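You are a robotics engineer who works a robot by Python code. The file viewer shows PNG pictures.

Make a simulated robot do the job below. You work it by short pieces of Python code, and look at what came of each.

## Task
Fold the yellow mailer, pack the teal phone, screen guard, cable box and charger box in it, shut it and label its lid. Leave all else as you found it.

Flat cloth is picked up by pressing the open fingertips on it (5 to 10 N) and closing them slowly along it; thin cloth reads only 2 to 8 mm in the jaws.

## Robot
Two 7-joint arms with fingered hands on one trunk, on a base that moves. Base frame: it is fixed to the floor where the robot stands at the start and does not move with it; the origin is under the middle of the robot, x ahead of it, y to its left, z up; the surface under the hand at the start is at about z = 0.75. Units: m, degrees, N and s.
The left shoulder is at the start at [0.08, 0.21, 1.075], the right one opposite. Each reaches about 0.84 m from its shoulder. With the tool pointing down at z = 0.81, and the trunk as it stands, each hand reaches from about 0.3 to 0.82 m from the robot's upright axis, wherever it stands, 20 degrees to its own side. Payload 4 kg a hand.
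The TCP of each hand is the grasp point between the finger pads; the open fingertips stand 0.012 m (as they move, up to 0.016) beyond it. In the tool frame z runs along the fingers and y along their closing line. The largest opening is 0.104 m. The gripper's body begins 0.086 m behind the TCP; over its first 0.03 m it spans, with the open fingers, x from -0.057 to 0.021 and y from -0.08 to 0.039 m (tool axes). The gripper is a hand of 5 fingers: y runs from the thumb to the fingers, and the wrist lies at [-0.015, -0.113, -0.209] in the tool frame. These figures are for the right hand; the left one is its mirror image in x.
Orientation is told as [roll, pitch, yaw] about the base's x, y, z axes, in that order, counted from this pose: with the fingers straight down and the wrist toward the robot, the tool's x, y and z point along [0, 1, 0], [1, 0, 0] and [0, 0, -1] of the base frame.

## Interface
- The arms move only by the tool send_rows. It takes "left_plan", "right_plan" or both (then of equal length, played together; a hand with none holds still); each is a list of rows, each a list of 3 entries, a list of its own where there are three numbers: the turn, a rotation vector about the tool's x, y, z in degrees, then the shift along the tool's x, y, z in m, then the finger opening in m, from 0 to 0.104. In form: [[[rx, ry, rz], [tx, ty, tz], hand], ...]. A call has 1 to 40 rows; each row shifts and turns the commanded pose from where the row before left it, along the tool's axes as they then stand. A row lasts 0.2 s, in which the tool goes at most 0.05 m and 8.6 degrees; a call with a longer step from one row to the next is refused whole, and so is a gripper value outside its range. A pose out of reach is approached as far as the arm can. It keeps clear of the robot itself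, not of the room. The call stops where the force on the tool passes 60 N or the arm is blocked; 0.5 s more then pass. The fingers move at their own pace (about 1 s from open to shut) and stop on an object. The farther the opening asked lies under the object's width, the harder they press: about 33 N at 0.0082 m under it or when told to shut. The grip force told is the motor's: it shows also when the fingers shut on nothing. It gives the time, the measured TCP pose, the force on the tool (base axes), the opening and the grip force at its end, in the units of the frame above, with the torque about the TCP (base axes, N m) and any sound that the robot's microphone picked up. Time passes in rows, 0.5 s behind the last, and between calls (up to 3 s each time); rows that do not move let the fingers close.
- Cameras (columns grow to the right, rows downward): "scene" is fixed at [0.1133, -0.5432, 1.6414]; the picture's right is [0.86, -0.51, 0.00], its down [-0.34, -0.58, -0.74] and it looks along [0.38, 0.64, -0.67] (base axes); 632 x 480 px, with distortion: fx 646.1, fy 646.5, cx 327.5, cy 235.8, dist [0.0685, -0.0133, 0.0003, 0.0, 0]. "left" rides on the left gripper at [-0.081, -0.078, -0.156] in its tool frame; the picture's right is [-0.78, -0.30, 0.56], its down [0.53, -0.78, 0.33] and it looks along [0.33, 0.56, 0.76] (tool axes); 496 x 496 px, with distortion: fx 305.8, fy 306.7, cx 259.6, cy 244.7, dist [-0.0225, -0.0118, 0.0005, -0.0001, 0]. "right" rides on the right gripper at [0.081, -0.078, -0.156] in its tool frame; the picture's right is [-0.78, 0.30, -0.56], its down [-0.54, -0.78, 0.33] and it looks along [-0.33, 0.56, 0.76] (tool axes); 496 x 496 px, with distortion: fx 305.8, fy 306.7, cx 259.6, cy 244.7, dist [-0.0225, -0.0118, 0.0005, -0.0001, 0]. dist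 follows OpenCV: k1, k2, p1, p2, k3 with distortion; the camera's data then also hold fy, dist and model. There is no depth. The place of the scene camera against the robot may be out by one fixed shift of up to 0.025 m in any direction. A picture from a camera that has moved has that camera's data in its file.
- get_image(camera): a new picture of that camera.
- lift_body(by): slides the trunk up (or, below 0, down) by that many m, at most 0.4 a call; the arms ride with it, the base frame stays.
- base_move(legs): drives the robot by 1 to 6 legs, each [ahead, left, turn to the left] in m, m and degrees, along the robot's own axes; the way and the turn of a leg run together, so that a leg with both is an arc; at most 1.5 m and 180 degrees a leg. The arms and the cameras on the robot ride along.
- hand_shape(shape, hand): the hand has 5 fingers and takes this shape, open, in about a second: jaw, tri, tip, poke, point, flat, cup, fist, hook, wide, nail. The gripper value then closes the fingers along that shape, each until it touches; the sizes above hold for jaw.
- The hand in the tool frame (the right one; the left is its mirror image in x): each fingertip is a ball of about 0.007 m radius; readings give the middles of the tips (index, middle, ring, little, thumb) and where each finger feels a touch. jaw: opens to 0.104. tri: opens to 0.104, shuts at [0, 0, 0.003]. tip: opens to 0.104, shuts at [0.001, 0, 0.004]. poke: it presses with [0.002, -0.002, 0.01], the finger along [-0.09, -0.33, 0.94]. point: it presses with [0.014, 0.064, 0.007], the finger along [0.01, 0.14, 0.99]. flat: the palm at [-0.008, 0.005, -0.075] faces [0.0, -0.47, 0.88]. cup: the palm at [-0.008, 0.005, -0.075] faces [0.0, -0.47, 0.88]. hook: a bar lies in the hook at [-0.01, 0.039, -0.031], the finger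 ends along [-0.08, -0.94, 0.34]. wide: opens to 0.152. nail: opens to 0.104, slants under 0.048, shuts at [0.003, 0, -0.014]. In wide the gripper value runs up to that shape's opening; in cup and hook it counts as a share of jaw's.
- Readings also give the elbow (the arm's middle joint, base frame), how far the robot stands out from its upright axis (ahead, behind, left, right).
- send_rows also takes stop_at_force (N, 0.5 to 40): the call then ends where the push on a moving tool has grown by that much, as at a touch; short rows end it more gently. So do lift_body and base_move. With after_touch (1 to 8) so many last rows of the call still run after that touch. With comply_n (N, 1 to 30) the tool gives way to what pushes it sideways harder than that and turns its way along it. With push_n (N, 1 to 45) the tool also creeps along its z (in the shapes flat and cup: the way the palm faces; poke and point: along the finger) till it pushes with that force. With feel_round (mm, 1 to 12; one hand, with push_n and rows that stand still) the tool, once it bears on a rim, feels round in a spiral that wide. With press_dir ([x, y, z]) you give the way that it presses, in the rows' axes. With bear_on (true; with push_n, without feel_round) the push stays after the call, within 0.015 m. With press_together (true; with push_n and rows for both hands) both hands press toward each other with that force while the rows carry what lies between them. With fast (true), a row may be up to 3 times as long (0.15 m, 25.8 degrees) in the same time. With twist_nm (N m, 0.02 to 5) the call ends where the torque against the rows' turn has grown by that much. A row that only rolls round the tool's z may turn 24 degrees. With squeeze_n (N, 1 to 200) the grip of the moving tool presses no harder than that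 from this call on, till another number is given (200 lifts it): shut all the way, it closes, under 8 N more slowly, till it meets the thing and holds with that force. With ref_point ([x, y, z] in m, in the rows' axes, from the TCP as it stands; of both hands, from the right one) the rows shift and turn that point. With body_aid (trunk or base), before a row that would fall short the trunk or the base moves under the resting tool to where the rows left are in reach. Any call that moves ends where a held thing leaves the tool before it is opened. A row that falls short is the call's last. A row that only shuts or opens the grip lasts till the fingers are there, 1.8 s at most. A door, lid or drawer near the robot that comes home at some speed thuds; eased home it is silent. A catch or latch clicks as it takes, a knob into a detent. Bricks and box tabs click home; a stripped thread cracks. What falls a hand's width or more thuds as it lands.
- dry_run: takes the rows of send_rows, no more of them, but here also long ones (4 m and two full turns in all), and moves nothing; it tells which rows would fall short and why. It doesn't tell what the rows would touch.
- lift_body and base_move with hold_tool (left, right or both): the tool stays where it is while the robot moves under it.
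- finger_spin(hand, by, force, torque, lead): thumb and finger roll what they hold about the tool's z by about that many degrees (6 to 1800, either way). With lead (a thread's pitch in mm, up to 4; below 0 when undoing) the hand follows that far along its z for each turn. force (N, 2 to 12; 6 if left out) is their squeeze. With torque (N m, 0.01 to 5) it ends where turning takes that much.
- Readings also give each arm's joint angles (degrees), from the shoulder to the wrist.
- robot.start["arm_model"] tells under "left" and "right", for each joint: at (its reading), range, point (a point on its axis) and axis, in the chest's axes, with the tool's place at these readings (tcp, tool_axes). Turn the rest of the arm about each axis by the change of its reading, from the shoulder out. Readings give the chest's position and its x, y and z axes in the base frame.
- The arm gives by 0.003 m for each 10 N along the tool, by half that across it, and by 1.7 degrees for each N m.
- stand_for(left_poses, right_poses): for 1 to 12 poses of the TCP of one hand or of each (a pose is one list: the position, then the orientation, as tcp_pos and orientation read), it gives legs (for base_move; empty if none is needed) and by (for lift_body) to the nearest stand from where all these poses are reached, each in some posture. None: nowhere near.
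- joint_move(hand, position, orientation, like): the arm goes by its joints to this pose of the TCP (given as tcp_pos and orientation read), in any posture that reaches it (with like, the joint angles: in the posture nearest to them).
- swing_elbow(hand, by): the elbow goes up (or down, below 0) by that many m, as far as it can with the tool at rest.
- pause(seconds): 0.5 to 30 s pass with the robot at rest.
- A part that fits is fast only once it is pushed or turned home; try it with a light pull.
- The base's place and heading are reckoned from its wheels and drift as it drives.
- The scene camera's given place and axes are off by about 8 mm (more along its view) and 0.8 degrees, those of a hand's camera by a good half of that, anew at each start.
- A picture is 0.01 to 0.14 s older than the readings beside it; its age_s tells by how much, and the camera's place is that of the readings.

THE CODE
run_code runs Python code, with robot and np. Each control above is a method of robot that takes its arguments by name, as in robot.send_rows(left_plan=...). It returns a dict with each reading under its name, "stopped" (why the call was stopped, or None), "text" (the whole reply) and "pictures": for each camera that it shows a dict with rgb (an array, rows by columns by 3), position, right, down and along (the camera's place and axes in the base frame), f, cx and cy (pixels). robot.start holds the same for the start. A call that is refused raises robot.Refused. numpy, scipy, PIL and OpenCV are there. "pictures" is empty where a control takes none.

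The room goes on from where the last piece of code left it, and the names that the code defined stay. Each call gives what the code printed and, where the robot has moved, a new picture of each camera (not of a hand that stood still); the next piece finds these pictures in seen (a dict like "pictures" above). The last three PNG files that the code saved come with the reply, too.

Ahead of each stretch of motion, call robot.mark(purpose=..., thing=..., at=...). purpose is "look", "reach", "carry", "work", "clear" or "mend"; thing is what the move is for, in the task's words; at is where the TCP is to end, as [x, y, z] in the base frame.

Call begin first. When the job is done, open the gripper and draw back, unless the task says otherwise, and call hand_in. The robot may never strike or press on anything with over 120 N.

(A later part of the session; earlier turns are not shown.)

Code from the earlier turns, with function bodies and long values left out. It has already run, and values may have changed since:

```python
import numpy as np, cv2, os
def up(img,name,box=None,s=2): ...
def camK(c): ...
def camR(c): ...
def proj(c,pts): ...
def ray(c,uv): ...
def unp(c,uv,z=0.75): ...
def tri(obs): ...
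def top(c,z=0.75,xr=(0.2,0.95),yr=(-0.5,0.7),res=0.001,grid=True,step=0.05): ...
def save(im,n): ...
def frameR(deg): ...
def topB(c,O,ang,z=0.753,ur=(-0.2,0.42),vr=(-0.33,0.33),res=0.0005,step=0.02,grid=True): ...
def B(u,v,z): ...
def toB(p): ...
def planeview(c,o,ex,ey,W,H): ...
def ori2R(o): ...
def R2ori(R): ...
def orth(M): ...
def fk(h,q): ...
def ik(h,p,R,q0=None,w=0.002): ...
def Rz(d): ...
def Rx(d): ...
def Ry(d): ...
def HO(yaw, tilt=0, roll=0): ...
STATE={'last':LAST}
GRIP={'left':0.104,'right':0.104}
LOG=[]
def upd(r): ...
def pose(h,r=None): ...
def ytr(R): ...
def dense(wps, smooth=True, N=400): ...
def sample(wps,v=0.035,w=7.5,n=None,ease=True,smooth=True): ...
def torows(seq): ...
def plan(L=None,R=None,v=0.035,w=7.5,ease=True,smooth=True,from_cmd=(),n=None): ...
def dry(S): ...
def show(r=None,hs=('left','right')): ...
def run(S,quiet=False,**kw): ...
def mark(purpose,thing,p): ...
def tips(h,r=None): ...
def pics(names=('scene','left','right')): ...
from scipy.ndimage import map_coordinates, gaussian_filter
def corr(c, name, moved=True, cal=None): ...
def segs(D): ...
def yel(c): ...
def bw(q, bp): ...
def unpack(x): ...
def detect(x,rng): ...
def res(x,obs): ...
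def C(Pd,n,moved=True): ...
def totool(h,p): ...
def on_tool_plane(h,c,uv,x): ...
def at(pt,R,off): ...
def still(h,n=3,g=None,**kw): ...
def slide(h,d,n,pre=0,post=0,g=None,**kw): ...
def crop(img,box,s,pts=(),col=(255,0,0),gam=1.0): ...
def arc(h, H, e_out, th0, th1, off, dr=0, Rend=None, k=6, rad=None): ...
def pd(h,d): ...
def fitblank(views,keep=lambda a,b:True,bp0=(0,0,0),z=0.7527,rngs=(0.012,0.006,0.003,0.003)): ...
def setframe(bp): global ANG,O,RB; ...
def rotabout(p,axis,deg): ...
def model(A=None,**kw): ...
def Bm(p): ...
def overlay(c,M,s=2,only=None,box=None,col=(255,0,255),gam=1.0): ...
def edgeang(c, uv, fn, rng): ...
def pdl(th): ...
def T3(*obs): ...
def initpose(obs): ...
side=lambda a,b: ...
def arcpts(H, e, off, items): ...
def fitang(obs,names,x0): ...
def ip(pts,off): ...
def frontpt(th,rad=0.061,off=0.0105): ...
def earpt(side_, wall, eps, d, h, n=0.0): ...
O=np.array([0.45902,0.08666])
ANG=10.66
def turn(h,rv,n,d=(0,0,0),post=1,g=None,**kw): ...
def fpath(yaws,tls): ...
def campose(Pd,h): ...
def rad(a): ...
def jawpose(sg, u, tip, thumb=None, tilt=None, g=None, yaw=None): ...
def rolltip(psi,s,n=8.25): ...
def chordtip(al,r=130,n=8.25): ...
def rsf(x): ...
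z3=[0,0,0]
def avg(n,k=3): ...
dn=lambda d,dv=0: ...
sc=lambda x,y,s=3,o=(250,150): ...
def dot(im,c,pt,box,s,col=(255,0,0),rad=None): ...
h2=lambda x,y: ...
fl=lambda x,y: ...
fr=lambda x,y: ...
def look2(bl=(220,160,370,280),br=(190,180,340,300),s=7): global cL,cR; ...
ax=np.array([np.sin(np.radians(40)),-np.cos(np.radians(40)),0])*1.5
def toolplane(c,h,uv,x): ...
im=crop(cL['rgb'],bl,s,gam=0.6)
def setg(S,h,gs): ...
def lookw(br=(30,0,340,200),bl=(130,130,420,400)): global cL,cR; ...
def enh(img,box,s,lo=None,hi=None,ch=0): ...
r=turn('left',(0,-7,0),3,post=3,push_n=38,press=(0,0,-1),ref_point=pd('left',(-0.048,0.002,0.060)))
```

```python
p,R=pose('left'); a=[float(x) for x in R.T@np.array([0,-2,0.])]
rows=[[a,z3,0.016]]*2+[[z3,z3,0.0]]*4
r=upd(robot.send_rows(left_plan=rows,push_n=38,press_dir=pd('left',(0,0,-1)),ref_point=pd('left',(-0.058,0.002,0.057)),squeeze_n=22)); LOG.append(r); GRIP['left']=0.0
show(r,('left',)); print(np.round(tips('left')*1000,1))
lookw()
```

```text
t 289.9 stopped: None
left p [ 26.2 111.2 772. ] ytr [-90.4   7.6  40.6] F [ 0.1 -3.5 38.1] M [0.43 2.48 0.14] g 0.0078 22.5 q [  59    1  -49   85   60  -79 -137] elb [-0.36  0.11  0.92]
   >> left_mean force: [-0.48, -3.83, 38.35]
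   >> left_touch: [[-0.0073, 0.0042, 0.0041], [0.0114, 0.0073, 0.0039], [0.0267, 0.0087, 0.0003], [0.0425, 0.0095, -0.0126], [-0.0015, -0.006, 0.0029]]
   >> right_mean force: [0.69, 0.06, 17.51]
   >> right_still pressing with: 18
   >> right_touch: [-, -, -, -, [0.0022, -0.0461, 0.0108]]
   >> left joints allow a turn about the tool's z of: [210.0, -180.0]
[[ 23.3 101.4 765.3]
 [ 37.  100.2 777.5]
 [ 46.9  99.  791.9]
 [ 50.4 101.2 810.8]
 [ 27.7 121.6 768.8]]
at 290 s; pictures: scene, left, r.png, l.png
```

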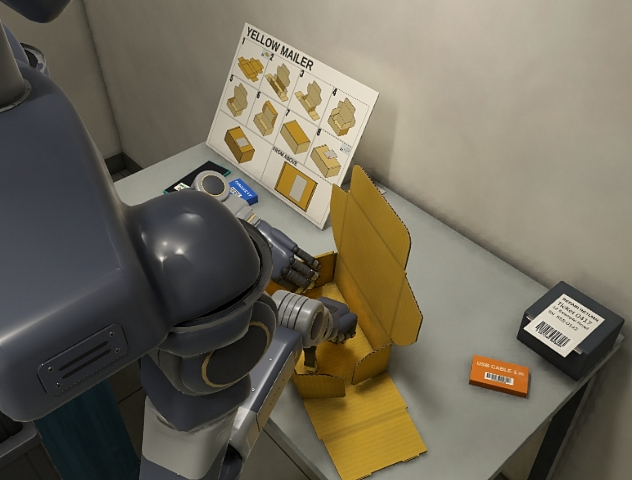

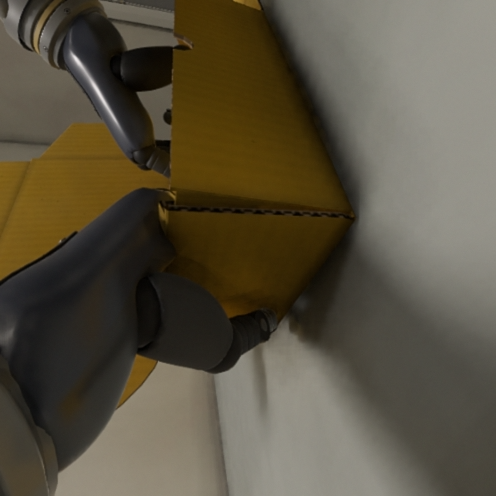

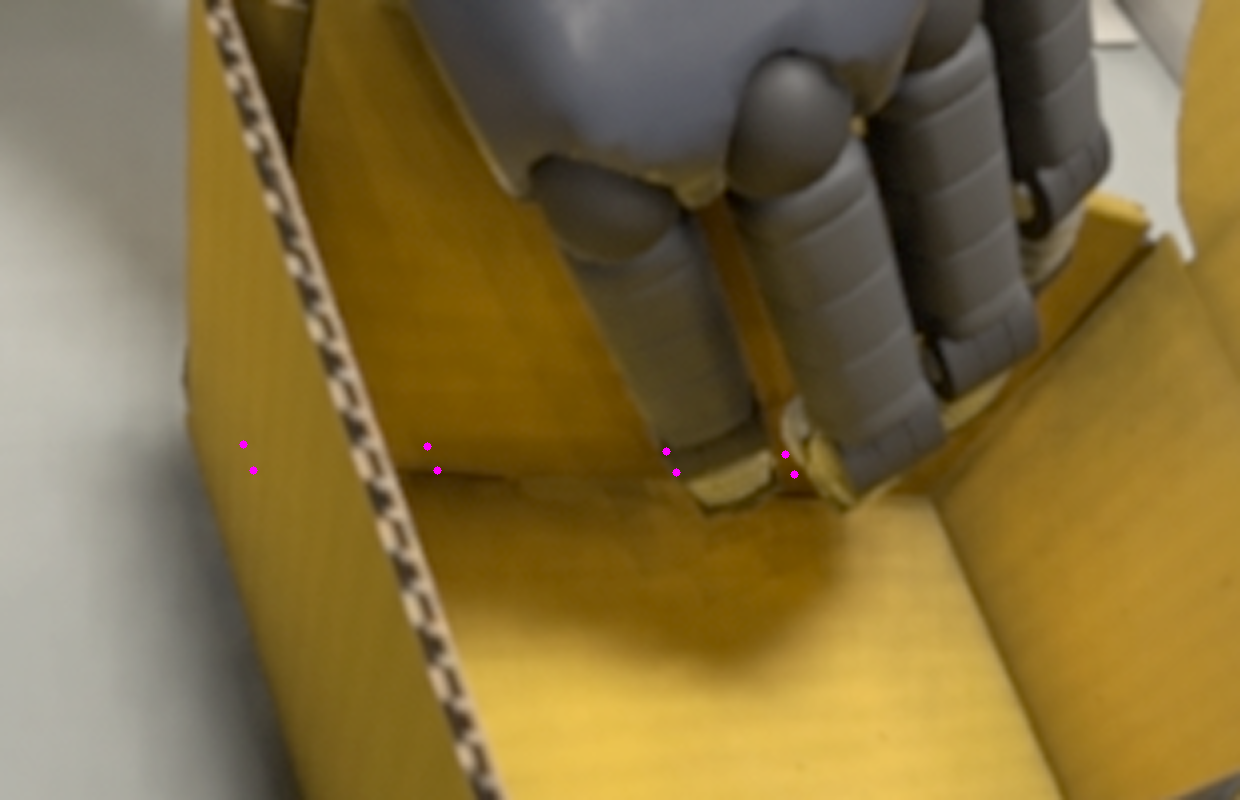

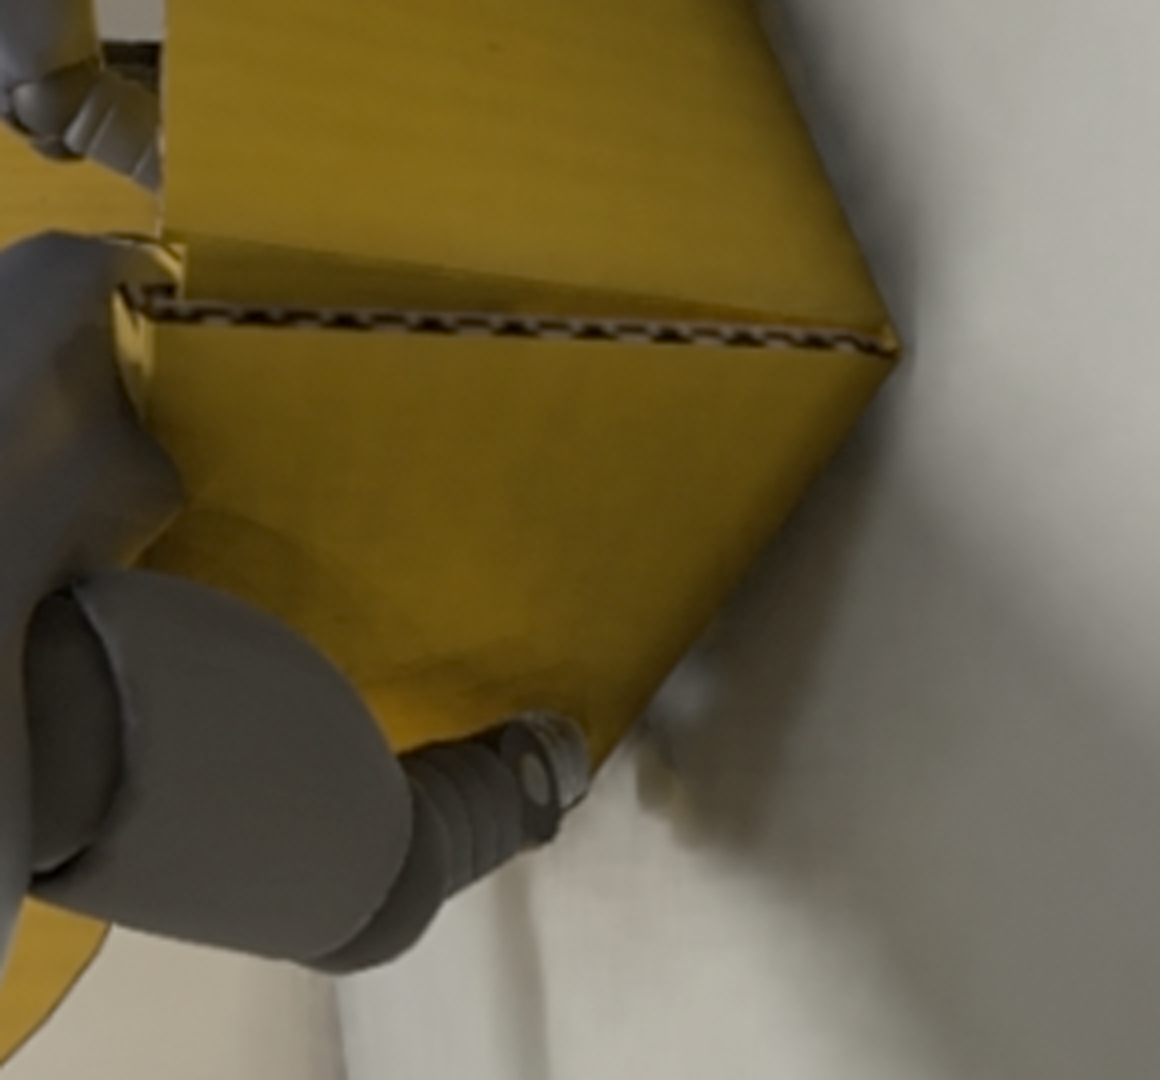

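```python
cR=avg('right',12); cL=avg('left',12); cS=avg('scene',6)
save(enh(cR['rgb'],(110,95,280,150),8,lo=40,hi=170),'r.png')
save(np.hstack([crop(cL['rgb'],(145,180,200,235),14,gam=0.55),crop(cL['rgb'],(320,190,375,245),14,gam=0.55)]),'l.png')
save(crop(cR['rgb'],(0,0,496,496),2,gam=0.8),'r2.png')
print(np.round(toB(cL['position'])*1000),np.round(toB(cR['position'])*1000))
print(STATE['last'].keys())
```

```text
[-138.  199.  822.] [-121.  -26.  923.]
dict_keys(['stopped', 'text', 'time', 'left_tcp_pos', 'left_orientation', 'left_ft_force', 'left_mean force', 'left_moment', 'left_grip_width', 'left_finger_force', 'left_shape', 'left_fingertips', 'left_touch', 'left_joint angles', 'left_elbow', 'right_tcp_pos', 'right_orientation', 'right_ft_force', 'right_mean force', 'right_still pressing with', 'right_moment', 'right_grip_width', 'right_finger_force', 'right_shape', 'right_fingertips', 'right_touch', 'right_joint angles', 'right_elbow', "left joints allow a turn about the tool's z of", 'trunk travel left (down, up)', 'robot x, y, heading', 'stands out', 'chest position', 'chest axes', 'pictures'])
at 290 s; pictures: r.png, l.png, r2.png
```

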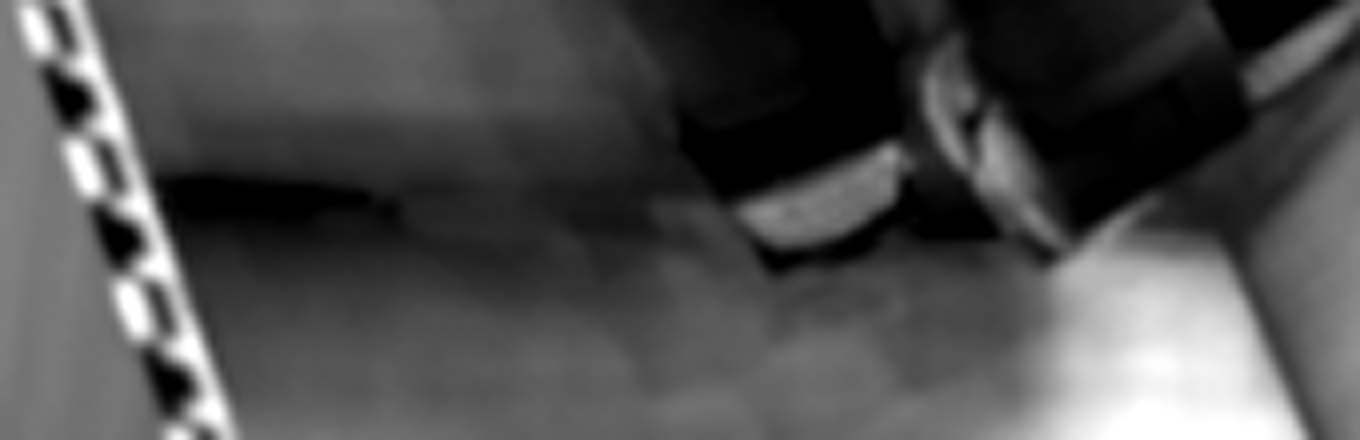

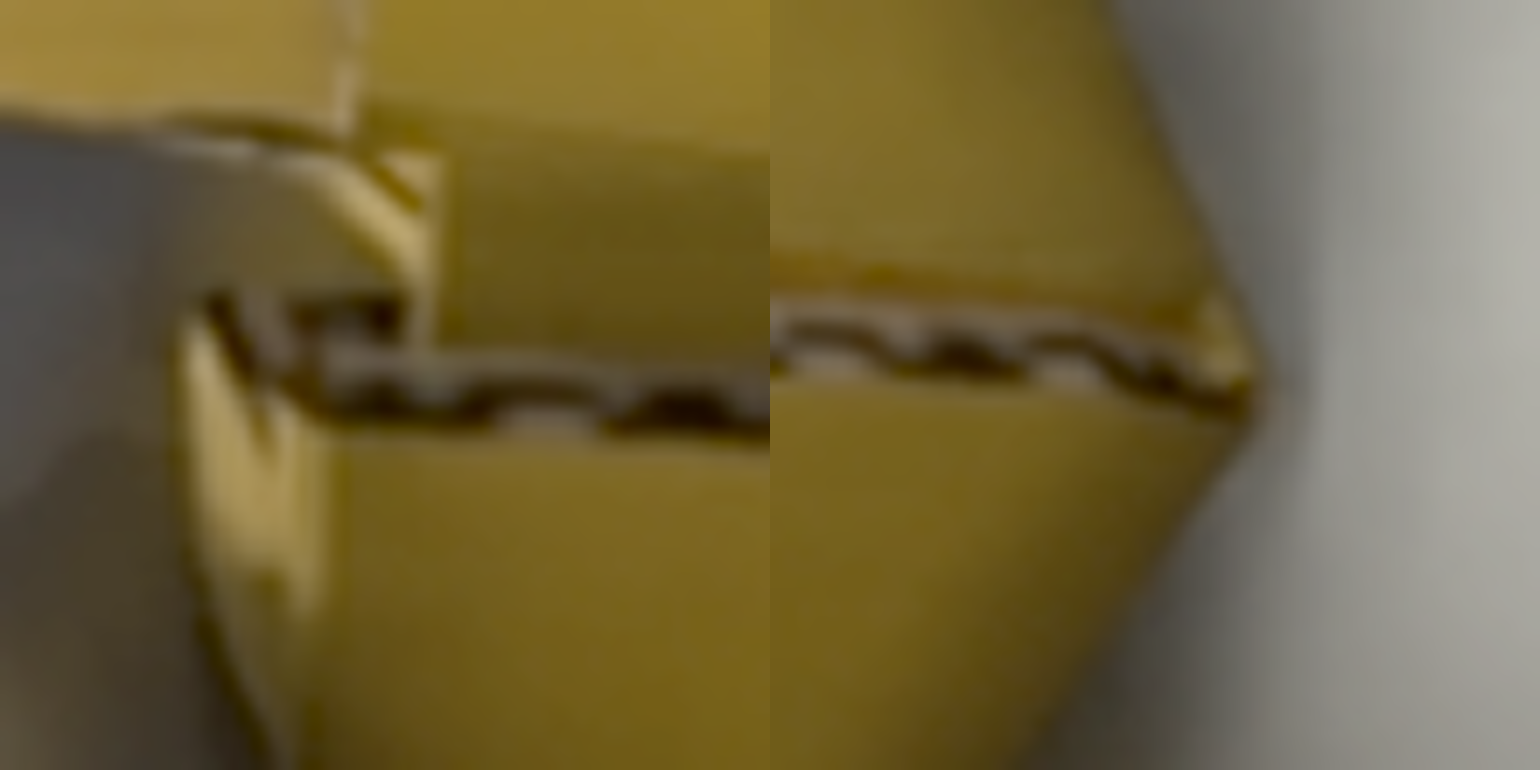

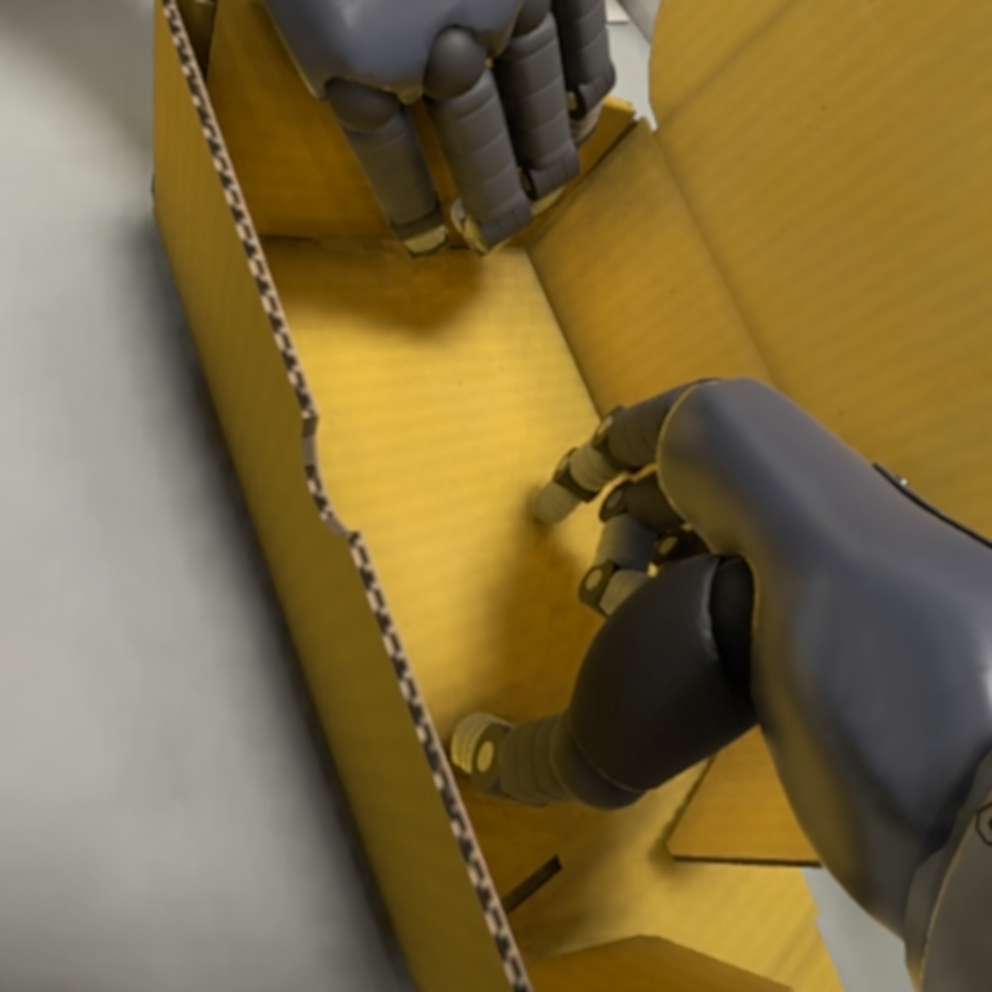

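```python
r=still('left',6,g=0.0,push_n=45,press_dir=pd('left',(0,0,-1)),squeeze_n=4)
print(np.round(tips('left')*1000,1))
def lookz():
    global cL,cR
    cR=avg('right',8); cL=avg('left',8)
    save(np.vstack([enh(cR['rgb'],(110,95,280,150),8,lo=40,hi=170),crop(cR['rgb'],(60,0,400,140),4,gam=0.7)]),'r.png')
    save(np.hstack([crop(cL['rgb'],(145,180,200,235),14,gam=0.55),crop(cL['rgb'],(120,120,377,377),3,gam=0.6)[:770]]),'l.png')
lookz()
```

```text
t 291.4 stopped: None
left p [ 25.7 110.7 771.6] ytr [-90.3   7.9  40.4] F [ 0.1 -4.4 45. ] M [0.3  2.75 0.15] g 0.0085 4.1 q [  59    1  -49   85   60  -79 -137] elb [-0.36  0.11  0.92]
   >> left_mean force: [-0.25, -3.72, 43.85]
   >> left_touch: [[-0.0052, 0.005, 0.0036], [0.0113, 0.0059, 0.0038], [0.0273, 0.0078, 0.0001], [0.0434, 0.0097, -0.0122], [-0.0002, -0.0059, 0.0033]]
   >> right_mean force: [0.3, 0.24, 17.97]
   >> right_still pressing with: 18
   >> right_touch: [-, -, -, -, [0.0024, -0.0444, 0.0102]]
   >> left joints allow a turn about the tool's z of: [210.0, -180.0]
[[ 23.9  99.7 766.2]
 [ 36.6  99.8 777.1]
 [ 46.5  98.7 791.5]
 [ 50.2 101.1 809.8]
 [ 28.1 122.8 768.2]]
at 291 s; pictures: scene, r.png, l.png
```

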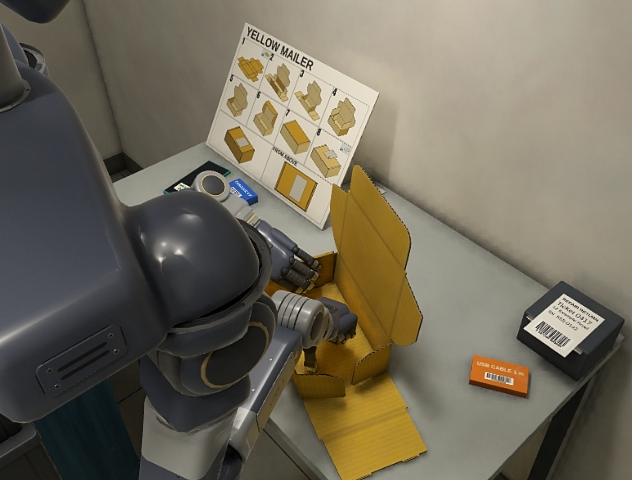

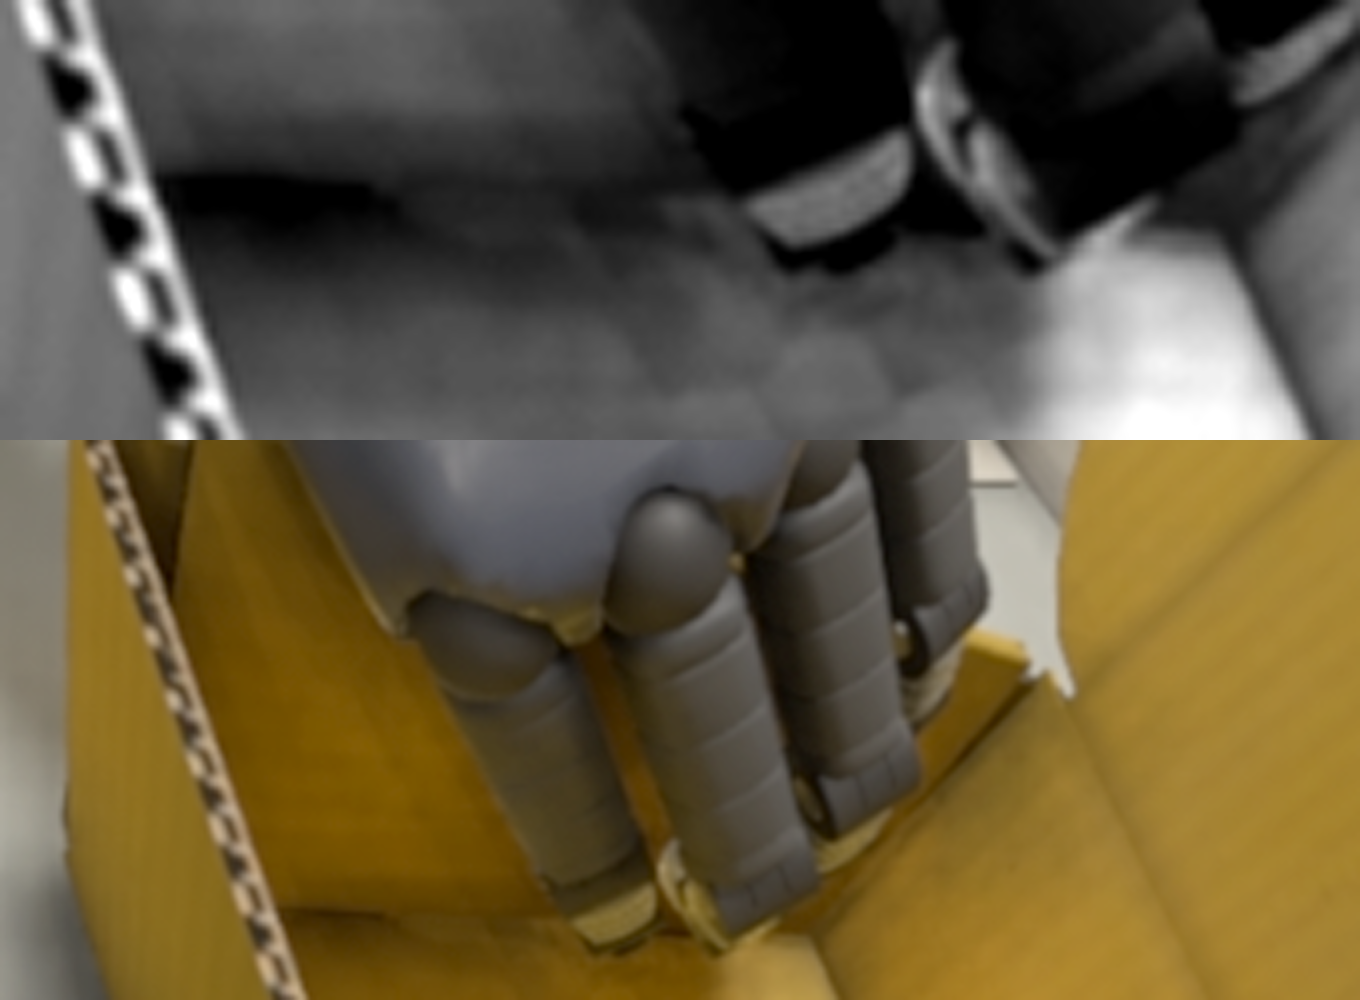

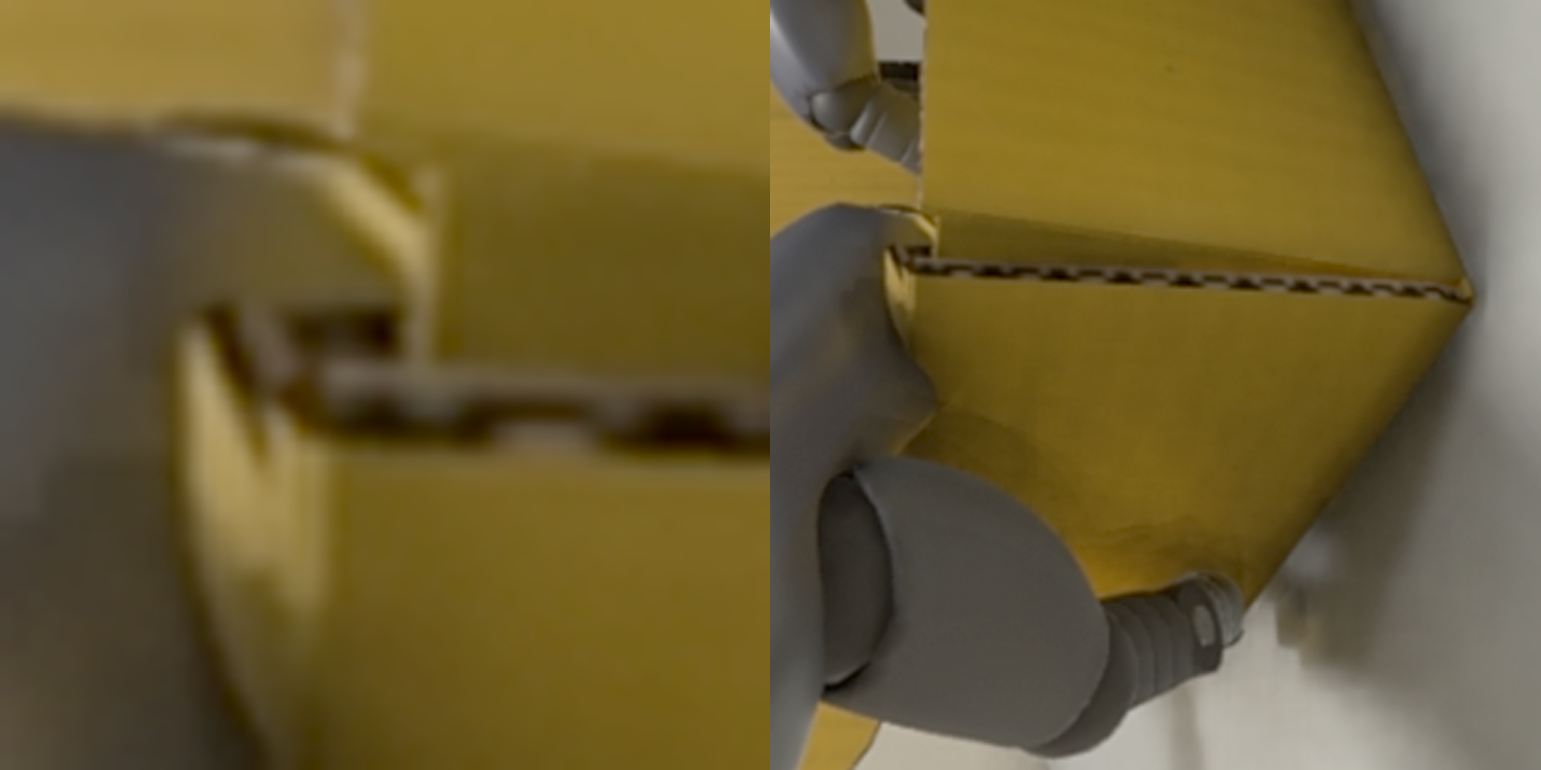

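```python
cS=avg('scene',6)
save(crop(cS['rgb'],(280,300,450,480),6,gam=0.8),'s.png')
save(np.hstack([crop(cR['rgb'],(60,70,130,140),10,gam=0.6),crop(cR['rgb'],(235,410,305,480),10,gam=0.5)]),'r.png')
save(crop(cL['rgb'],(150,0,400,250),4,gam=0.6),'l.png')
```

```text
at 291 s; pictures: s.png, r.png, l.png
```

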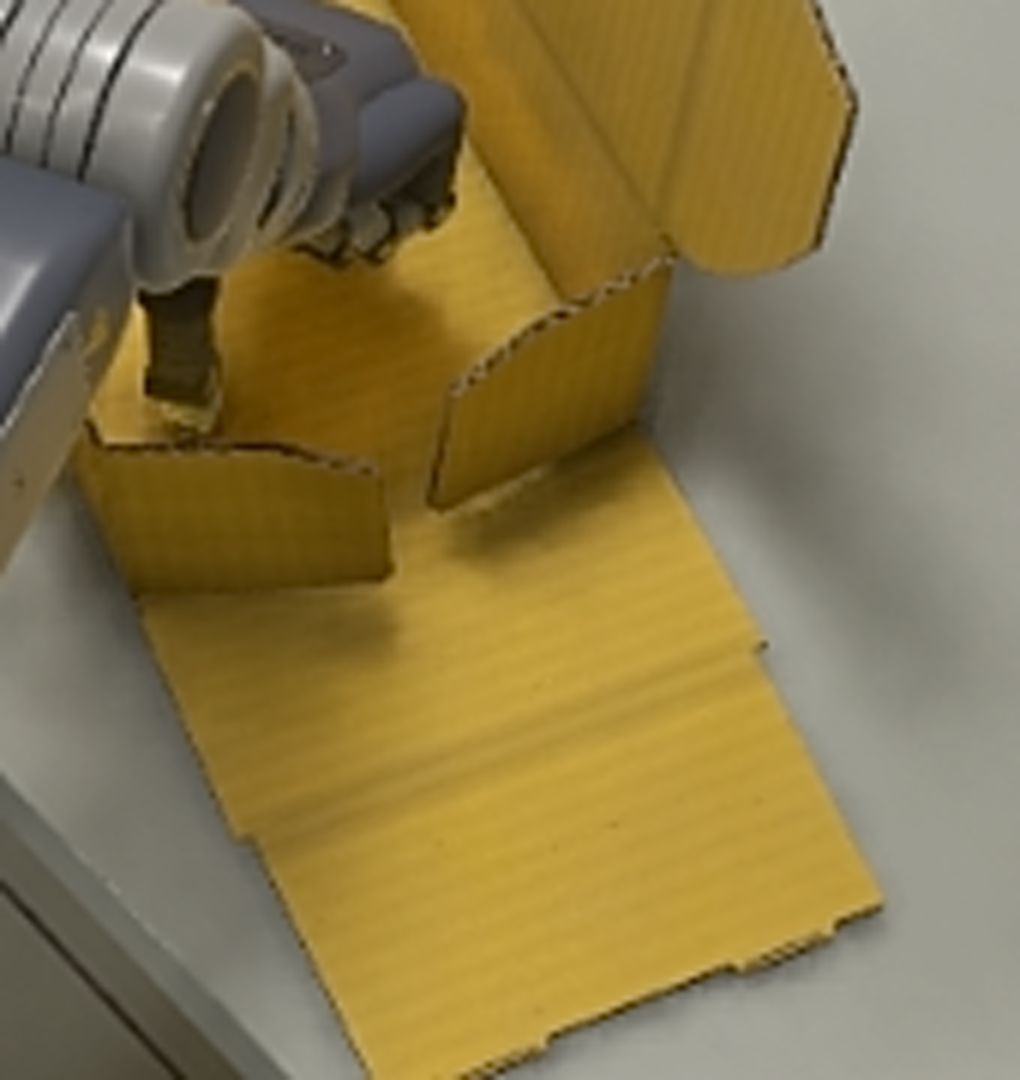

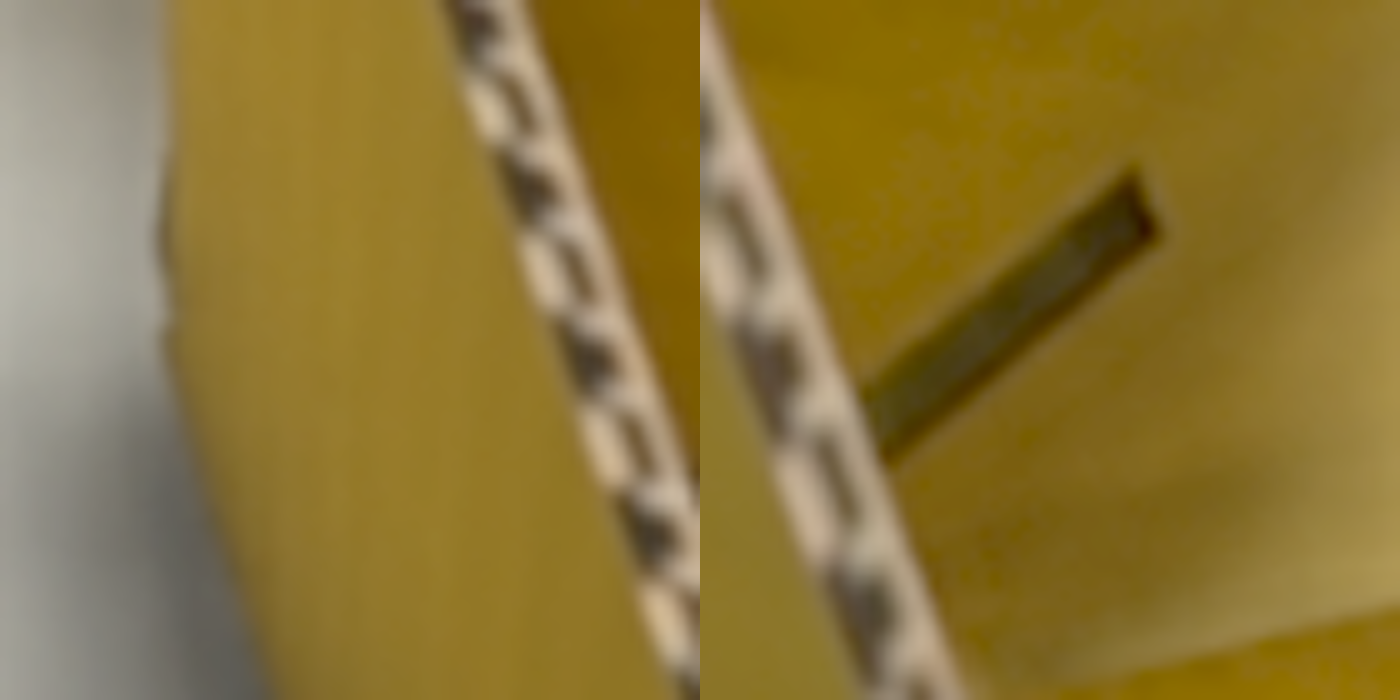

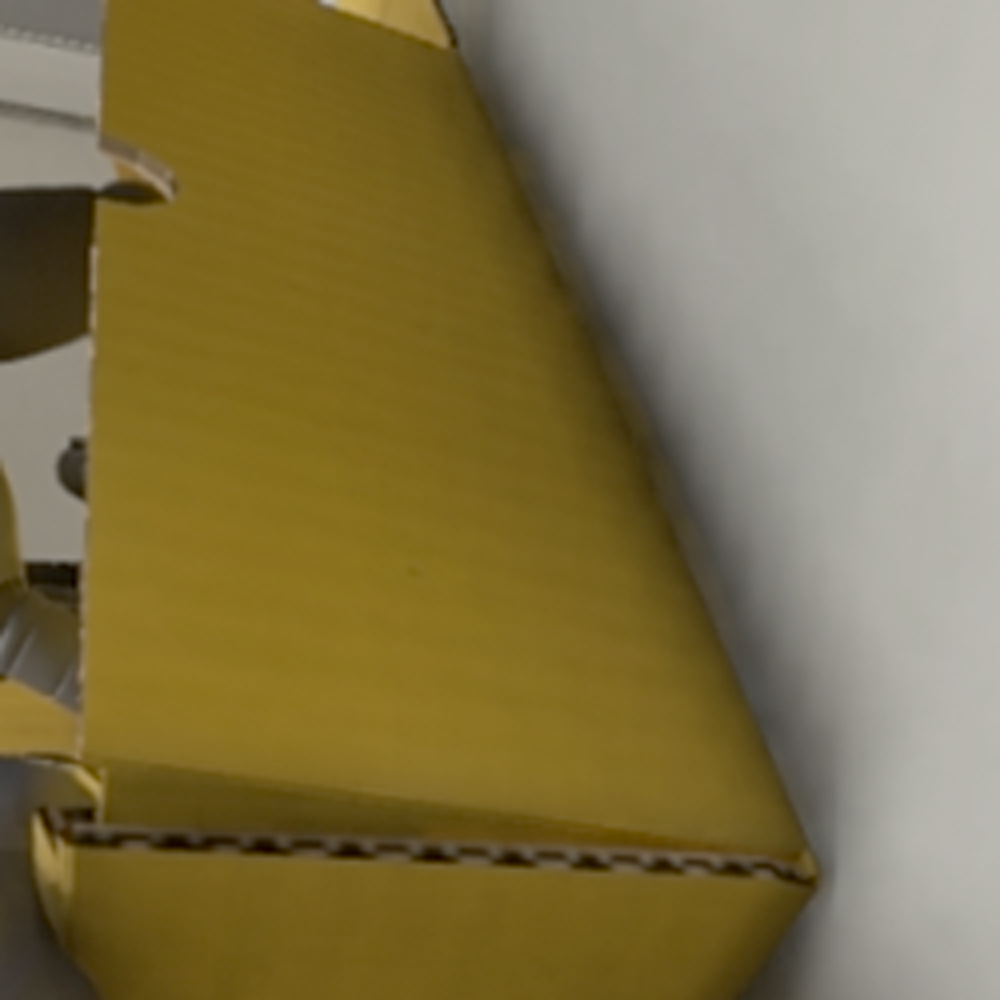

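```python
U=lambda c,uv,z=0.7525:np.round(toB(unp(c,np.array([uv],float),z))[0]*1000,1)
z10=lambda x,y,o:(x/10+o[0]-0.45,y/10+o[1]-0.45)
for nm,q in (('slot end inner',(1138-700,163)),('slot end outer',(1168-700,233)),('slot inner edge',(862-700,395)),('slot outer edge',(895-700,463))): print(nm,U(cR,z10(*q,(235,410))))
print('R: front wall bottom-left',U(cR,z10(165,345,(60,70)),0.751),' outer wall corner',U(cR,z10(158,250,(60,70)),0.751))
z8=lambda x,y:(x/8+110-0.44,y/8+95-0.44)
for nm,q in (('band top L',(200,178)),('band top R',(370,187)),('band bot L',(200,205)),('band bot R',(395,208)),('main edge mid',(600,190)),('back corner',(1228,235)),('back tab',(930,232))): print(nm,U(cR,z8(*q)))
z4=lambda x,y:(x/4+150-0.37,y/4-0.37)
print('L: corner',U(cL,z4(817,882),0.751),' far corner',U(cL,z4(455,47),0.751))
s6=lambda x,y:(x/6+280-0.42,y/6+300-0.42)
for nm,q in (('FR',(137,598)),('BR',(645,428)),('f191',(235,838)),('b191',(768,645)),('b268',(885,903))): print('S',nm,U(cS,s6(*q)))
```

```text
slot end inner [ -22.7 -111.4  752.5]
slot end outer [ -22.8 -115.9  752.5]
slot inner edge [ -44.9 -110.4  752.5]
slot outer edge [ -44.7 -114.5  752.5]
R: front wall bottom-left [-60.9 116.8 751. ]  outer wall corner [-59.2 123.9 751. ]
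band top L [-28.2 106.3 752.5]
band top R [-13.2 105.5 752.5]
band bot L [-29.2 103.7 752.5]
band bot R [-11.7 103.4 752.5]
main edge mid [  9.8 105.4 752.5]
back corner [ 89.8 100.3 752.5]
back tab [ 46.7 100.7 752.5]
L: corner [-62.8 121.5 751. ]  far corner [ -78. -107.  751.]
S FR [ -73.  -111.7  752.5]
S BR [  77.1 -122.9  752.5]
S f191 [ -79.1 -186.9  752.5]
S b191 [  72.3 -197.1  752.5]
S b268 [  60.6 -273.1  752.5]
at 291 s; pictures: none, as the robot has not moved
```

```python
obs=[(cR,(-0.024,-0.108),z10(1138-700,163,(235,410))),(cR,(-0.024,-0.1128),z10(1168-700,233,(235,410))),(cL,(-0.0745,0.118),z4(812,878)),(cR,(-0.0755,0.115),z10(165,345,(60,70))),(cS,(-0.075,-0.191),s6(235,838)),(cS,(0.075,-0.191),s6(768,645)),(cS,(0.069,-0.268),s6(885,903))]
bp=initpose(obs); setframe(bp)
show(hs=('left',)); print(np.round(tips('left')*1000,1))
p,R=pose('left')
print('touch',[np.round((p+R@np.array(t))*1000,1).tolist() for t in STATE['last']['left_touch'] if t is not None and t!='-'])
cR=avg('right',25)
img=cR['rgb'].astype(float)
import matplotlib; matplotlib.use('Agg'); import matplotlib.pyplot as plt
fig,ax=plt.subplots(2,1,figsize=(11,9))
vs=np.arange(94,124,0.25)
for (u0,u1) in ((-38,-28),(-26,-23.5),(-20,-12),(-10,0)):
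    prof=[]
    for u_ in np.linspace(u0,u1,8):
        uv=proj(cR,Bm(np.c_[np.full(len(vs),u_),vs,np.full(len(vs),752.5)]/1000))
        prof.append(np.stack([map_coordinates(img[...,k],[uv[:,1],uv[:,0]],order=3) for k in range(3)],1))
    prof=np.mean(prof,0); ax[0].plot(vs,prof[:,0],label=str((u0,u1))); ax[1].plot(vs,prof[:,1]/prof[:,0])
ax[0].legend(); ax[0].grid(); ax[1].grid(); fig.savefig('p.png')
im=topB(cR,O,ANG,z=0.7525,ur=(-0.06,0.08),vr=(0.085,0.135),res=0.0001,step=0.005)
save(np.ascontiguousarray(np.rot90((255*(np.clip(im/200.,0,1))**0.8).astype(np.uint8),-1)),'r.png')
```

```text
init [ 6.5 -3.2] -3.17 [-1.8 -2.  -1.7 -1.2 -6.4 -1.4 -2.  -0.7  0.9  1.4 -0.5  0.7  0.6  0.8]
frame [0.4681499  0.08897043] -7.88873661711008
t 291.4 stopped: None
left p [ 12.8 114.8 771.6] ytr [-87.1   7.9  40.4] F [ 0.3 -4.4 45. ] M [0.15 2.77 0.15] g 0.0085 4.1 q [  59    1  -49   85   60  -79 -137] elb [-0.38  0.09  0.92]
   >> left_mean force: [-0.25, -3.72, 43.85]
   >> left_touch: [[-0.0052, 0.005, 0.0036], [0.0113, 0.0059, 0.0038], [0.0273, 0.0078, 0.0001], [0.0434, 0.0097, -0.0122], [-0.0002, -0.0059, 0.0033]]
   >> right_mean force: [0.3, 0.24, 17.97]
   >> right_still pressing with: 18
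   >> right_touch: [-, -, -, -, [0.0024, -0.0444, 0.0102]]
   >> left joints allow a turn about the tool's z of: [210.0, -180.0]
[[ 11.6 103.7 766.2]
 [ 24.3 104.5 777.1]
 [ 34.3 104.  791.5]
 [ 37.8 106.5 809.8]
 [ 14.6 126.9 768.2]]
touch [[11.5, 108.9, 766.2], [24.1, 110.1, 776.8], [33.9, 110.5, 790.1], [38.2, 111.6, 810.0], [14.5, 120.3, 768.2]]
Traceback (most recent call last):
  File "code158", line 8, in <module>
    import matplotlib; matplotlib.use('Agg'); import matplotlib.pyplot as plt
    ^^^^^^^^^^^^^^^^^
ModuleNotFoundError: No module named 'matplotlib'
at 291 s; pictures: none, as the robot has not moved
```

```python
img=cR['rgb'].astype(float)
vs=np.arange(98,118,1.0)
print('v   ',vs.astype(int))
for (u0,u1) in ((-38,-28),(-26,-23.5),(-20,-12),(-10,0),(58,68)):
    prof=[]
    for u_ in np.linspace(u0,u1,8):
        uv=proj(cR,Bm(np.c_[np.full(len(vs),u_),vs,np.full(len(vs),752.5)]/1000))
        prof.append(np.stack([map_coordinates(img[...,k],[uv[:,1],uv[:,0]],order=3) for k in range(3)],1))
    prof=np.mean(prof,0); print((u0,u1),np.round(prof[:,0]).astype(int),np.round(100*prof[:,1]/prof[:,0]).astype(int))
im=topB(cR,O,ANG,z=0.7525,ur=(-0.06,0.08),vr=(0.085,0.135),res=0.0001,step=0.005)
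save(np.ascontiguousarray(np.rot90((255*(np.clip(im/200.,0,1))**0.8).astype(np.uint8),-1)),'r.png')
```

```text
v    [ 98  99 100 101 102 103 104 105 106 107 108 109 110 111 112 113 114 115
 116 117]
(-38, -28) [61 57 54 51 48 45 42 39 34 32 46 56 60 63 66 67 71 75 78 80] [61 60 60 59 59 58 58 57 55 50 59 59 59 59 59 59 60 60 60 60]
(-26, -23.5) [66 63 60 56 53 49 47 45 44 49 54 58 61 63 64 66 68 73 78 82] [62 61 61 61 61 60 59 57 56 57 58 58 59 59 59 59 59 59 60 60]
(-20, -12) [64 61 59 59 59 61 60 59 58 58 56 57 60 63 66 67 70 73 78 83] [61 61 61 61 62 63 63 63 63 63 60 58 58 59 59 59 59 60 60 60]
(-10, 0) [67 66 64 62 62 60 57 54 53 54 53 54 58 60 61 61 63 65 69 72] [62 63 63 62 63 64 63 62 62 62 60 59 59 59 59 59 58 59 59 59]
(58, 68) [146 145 142 138 133 129 121 111 103  98  89  77  65  56  47  41  39  39
  39  38] [75 75 74 74 74 74 74 73 72 72 72 72 73 75 77 80 82 84 85 87]
at 291 s; pictures: r.png
```

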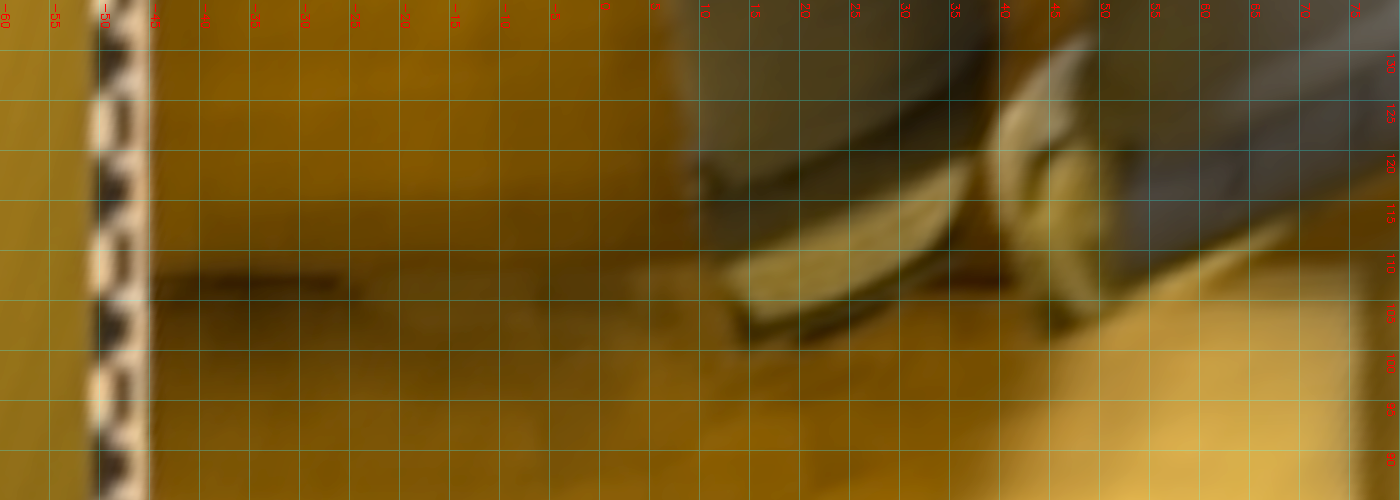

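```python
r=still('left',5,g=0.0,push_n=12,press_dir=pd('left',(0,0,-1)),squeeze_n=33)
print(np.round(tips('left')*1000,1))
def touches(h):
    p,R=pose(h); print('touch',[np.round((p+R@np.array(t))*1000,1).tolist() if (t is not None and t!='-') else None for t in STATE['last'].get(h+'_touch',[])])
touches('left')
def foot(k=12):
    global cR,cL
    cR=avg('right',k); cL=avg('left',6)
    im=topB(cR,O,ANG,z=0.7525,ur=(-0.06,0.08),vr=(0.085,0.135),res=0.0001,step=0.005)
    a=np.ascontiguousarray(np.rot90((255*(np.clip(im/200.,0,1))**0.8).astype(np.uint8),-1))
    b=crop(cR['rgb'],(60,0,410,140),4,gam=0.7)
    save(np.vstack([a[:,:1400],b]),'r.png')
    save(np.hstack([crop(cL['rgb'],(145,180,200,235),14,gam=0.55),crop(cL['rgb'],(120,120,377,377),3,gam=0.6)[:770]]),'l.png')
foot()
```

```text
t 292.6 stopped: None
left p [ 14.1 115.3 772.7] ytr [-87.5   7.3  41.4] F [-2.4 -4.6 12.1] M [0.49 1.66 0.24] g 0.0063 32.9 q [  59    0  -48   86   59  -80 -138] elb [-0.38  0.09  0.93]
   >> left_mean force: [-1.65, -3.98, 19.36]
   >> left_touch: [[-0.0054, 0.0037, 0.0028], [0.0115, 0.0056, 0.002], [0.0281, 0.007, -0.0007], [0.0421, 0.0106, -0.0116], [-0.0007, -0.0056, 0.0022]]
   >> right_mean force: [-0.13, -0.07, 19.07]
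   >> right_still pressing with: 18
   >> right_touch: [-, -, -, -, [0.0023, -0.047, 0.0111]]
   >> left joints allow a turn about the tool's z of: [210.0, -170.0]
[[ 11.8 108.  767.9]
 [ 24.6 106.5 779.7]
 [ 34.7 106.8 791.9]
 [ 38.1 105.8 810.6]
 [ 14.4 124.5 770.3]]
touch [[12.0, 110.9, 767.5], [24.2, 111.0, 779.5], [34.8, 111.7, 792.5], [38.2, 110.5, 810.3], [14.8, 120.7, 769.9]]
at 293 s; pictures: scene, r.png, l.png
```

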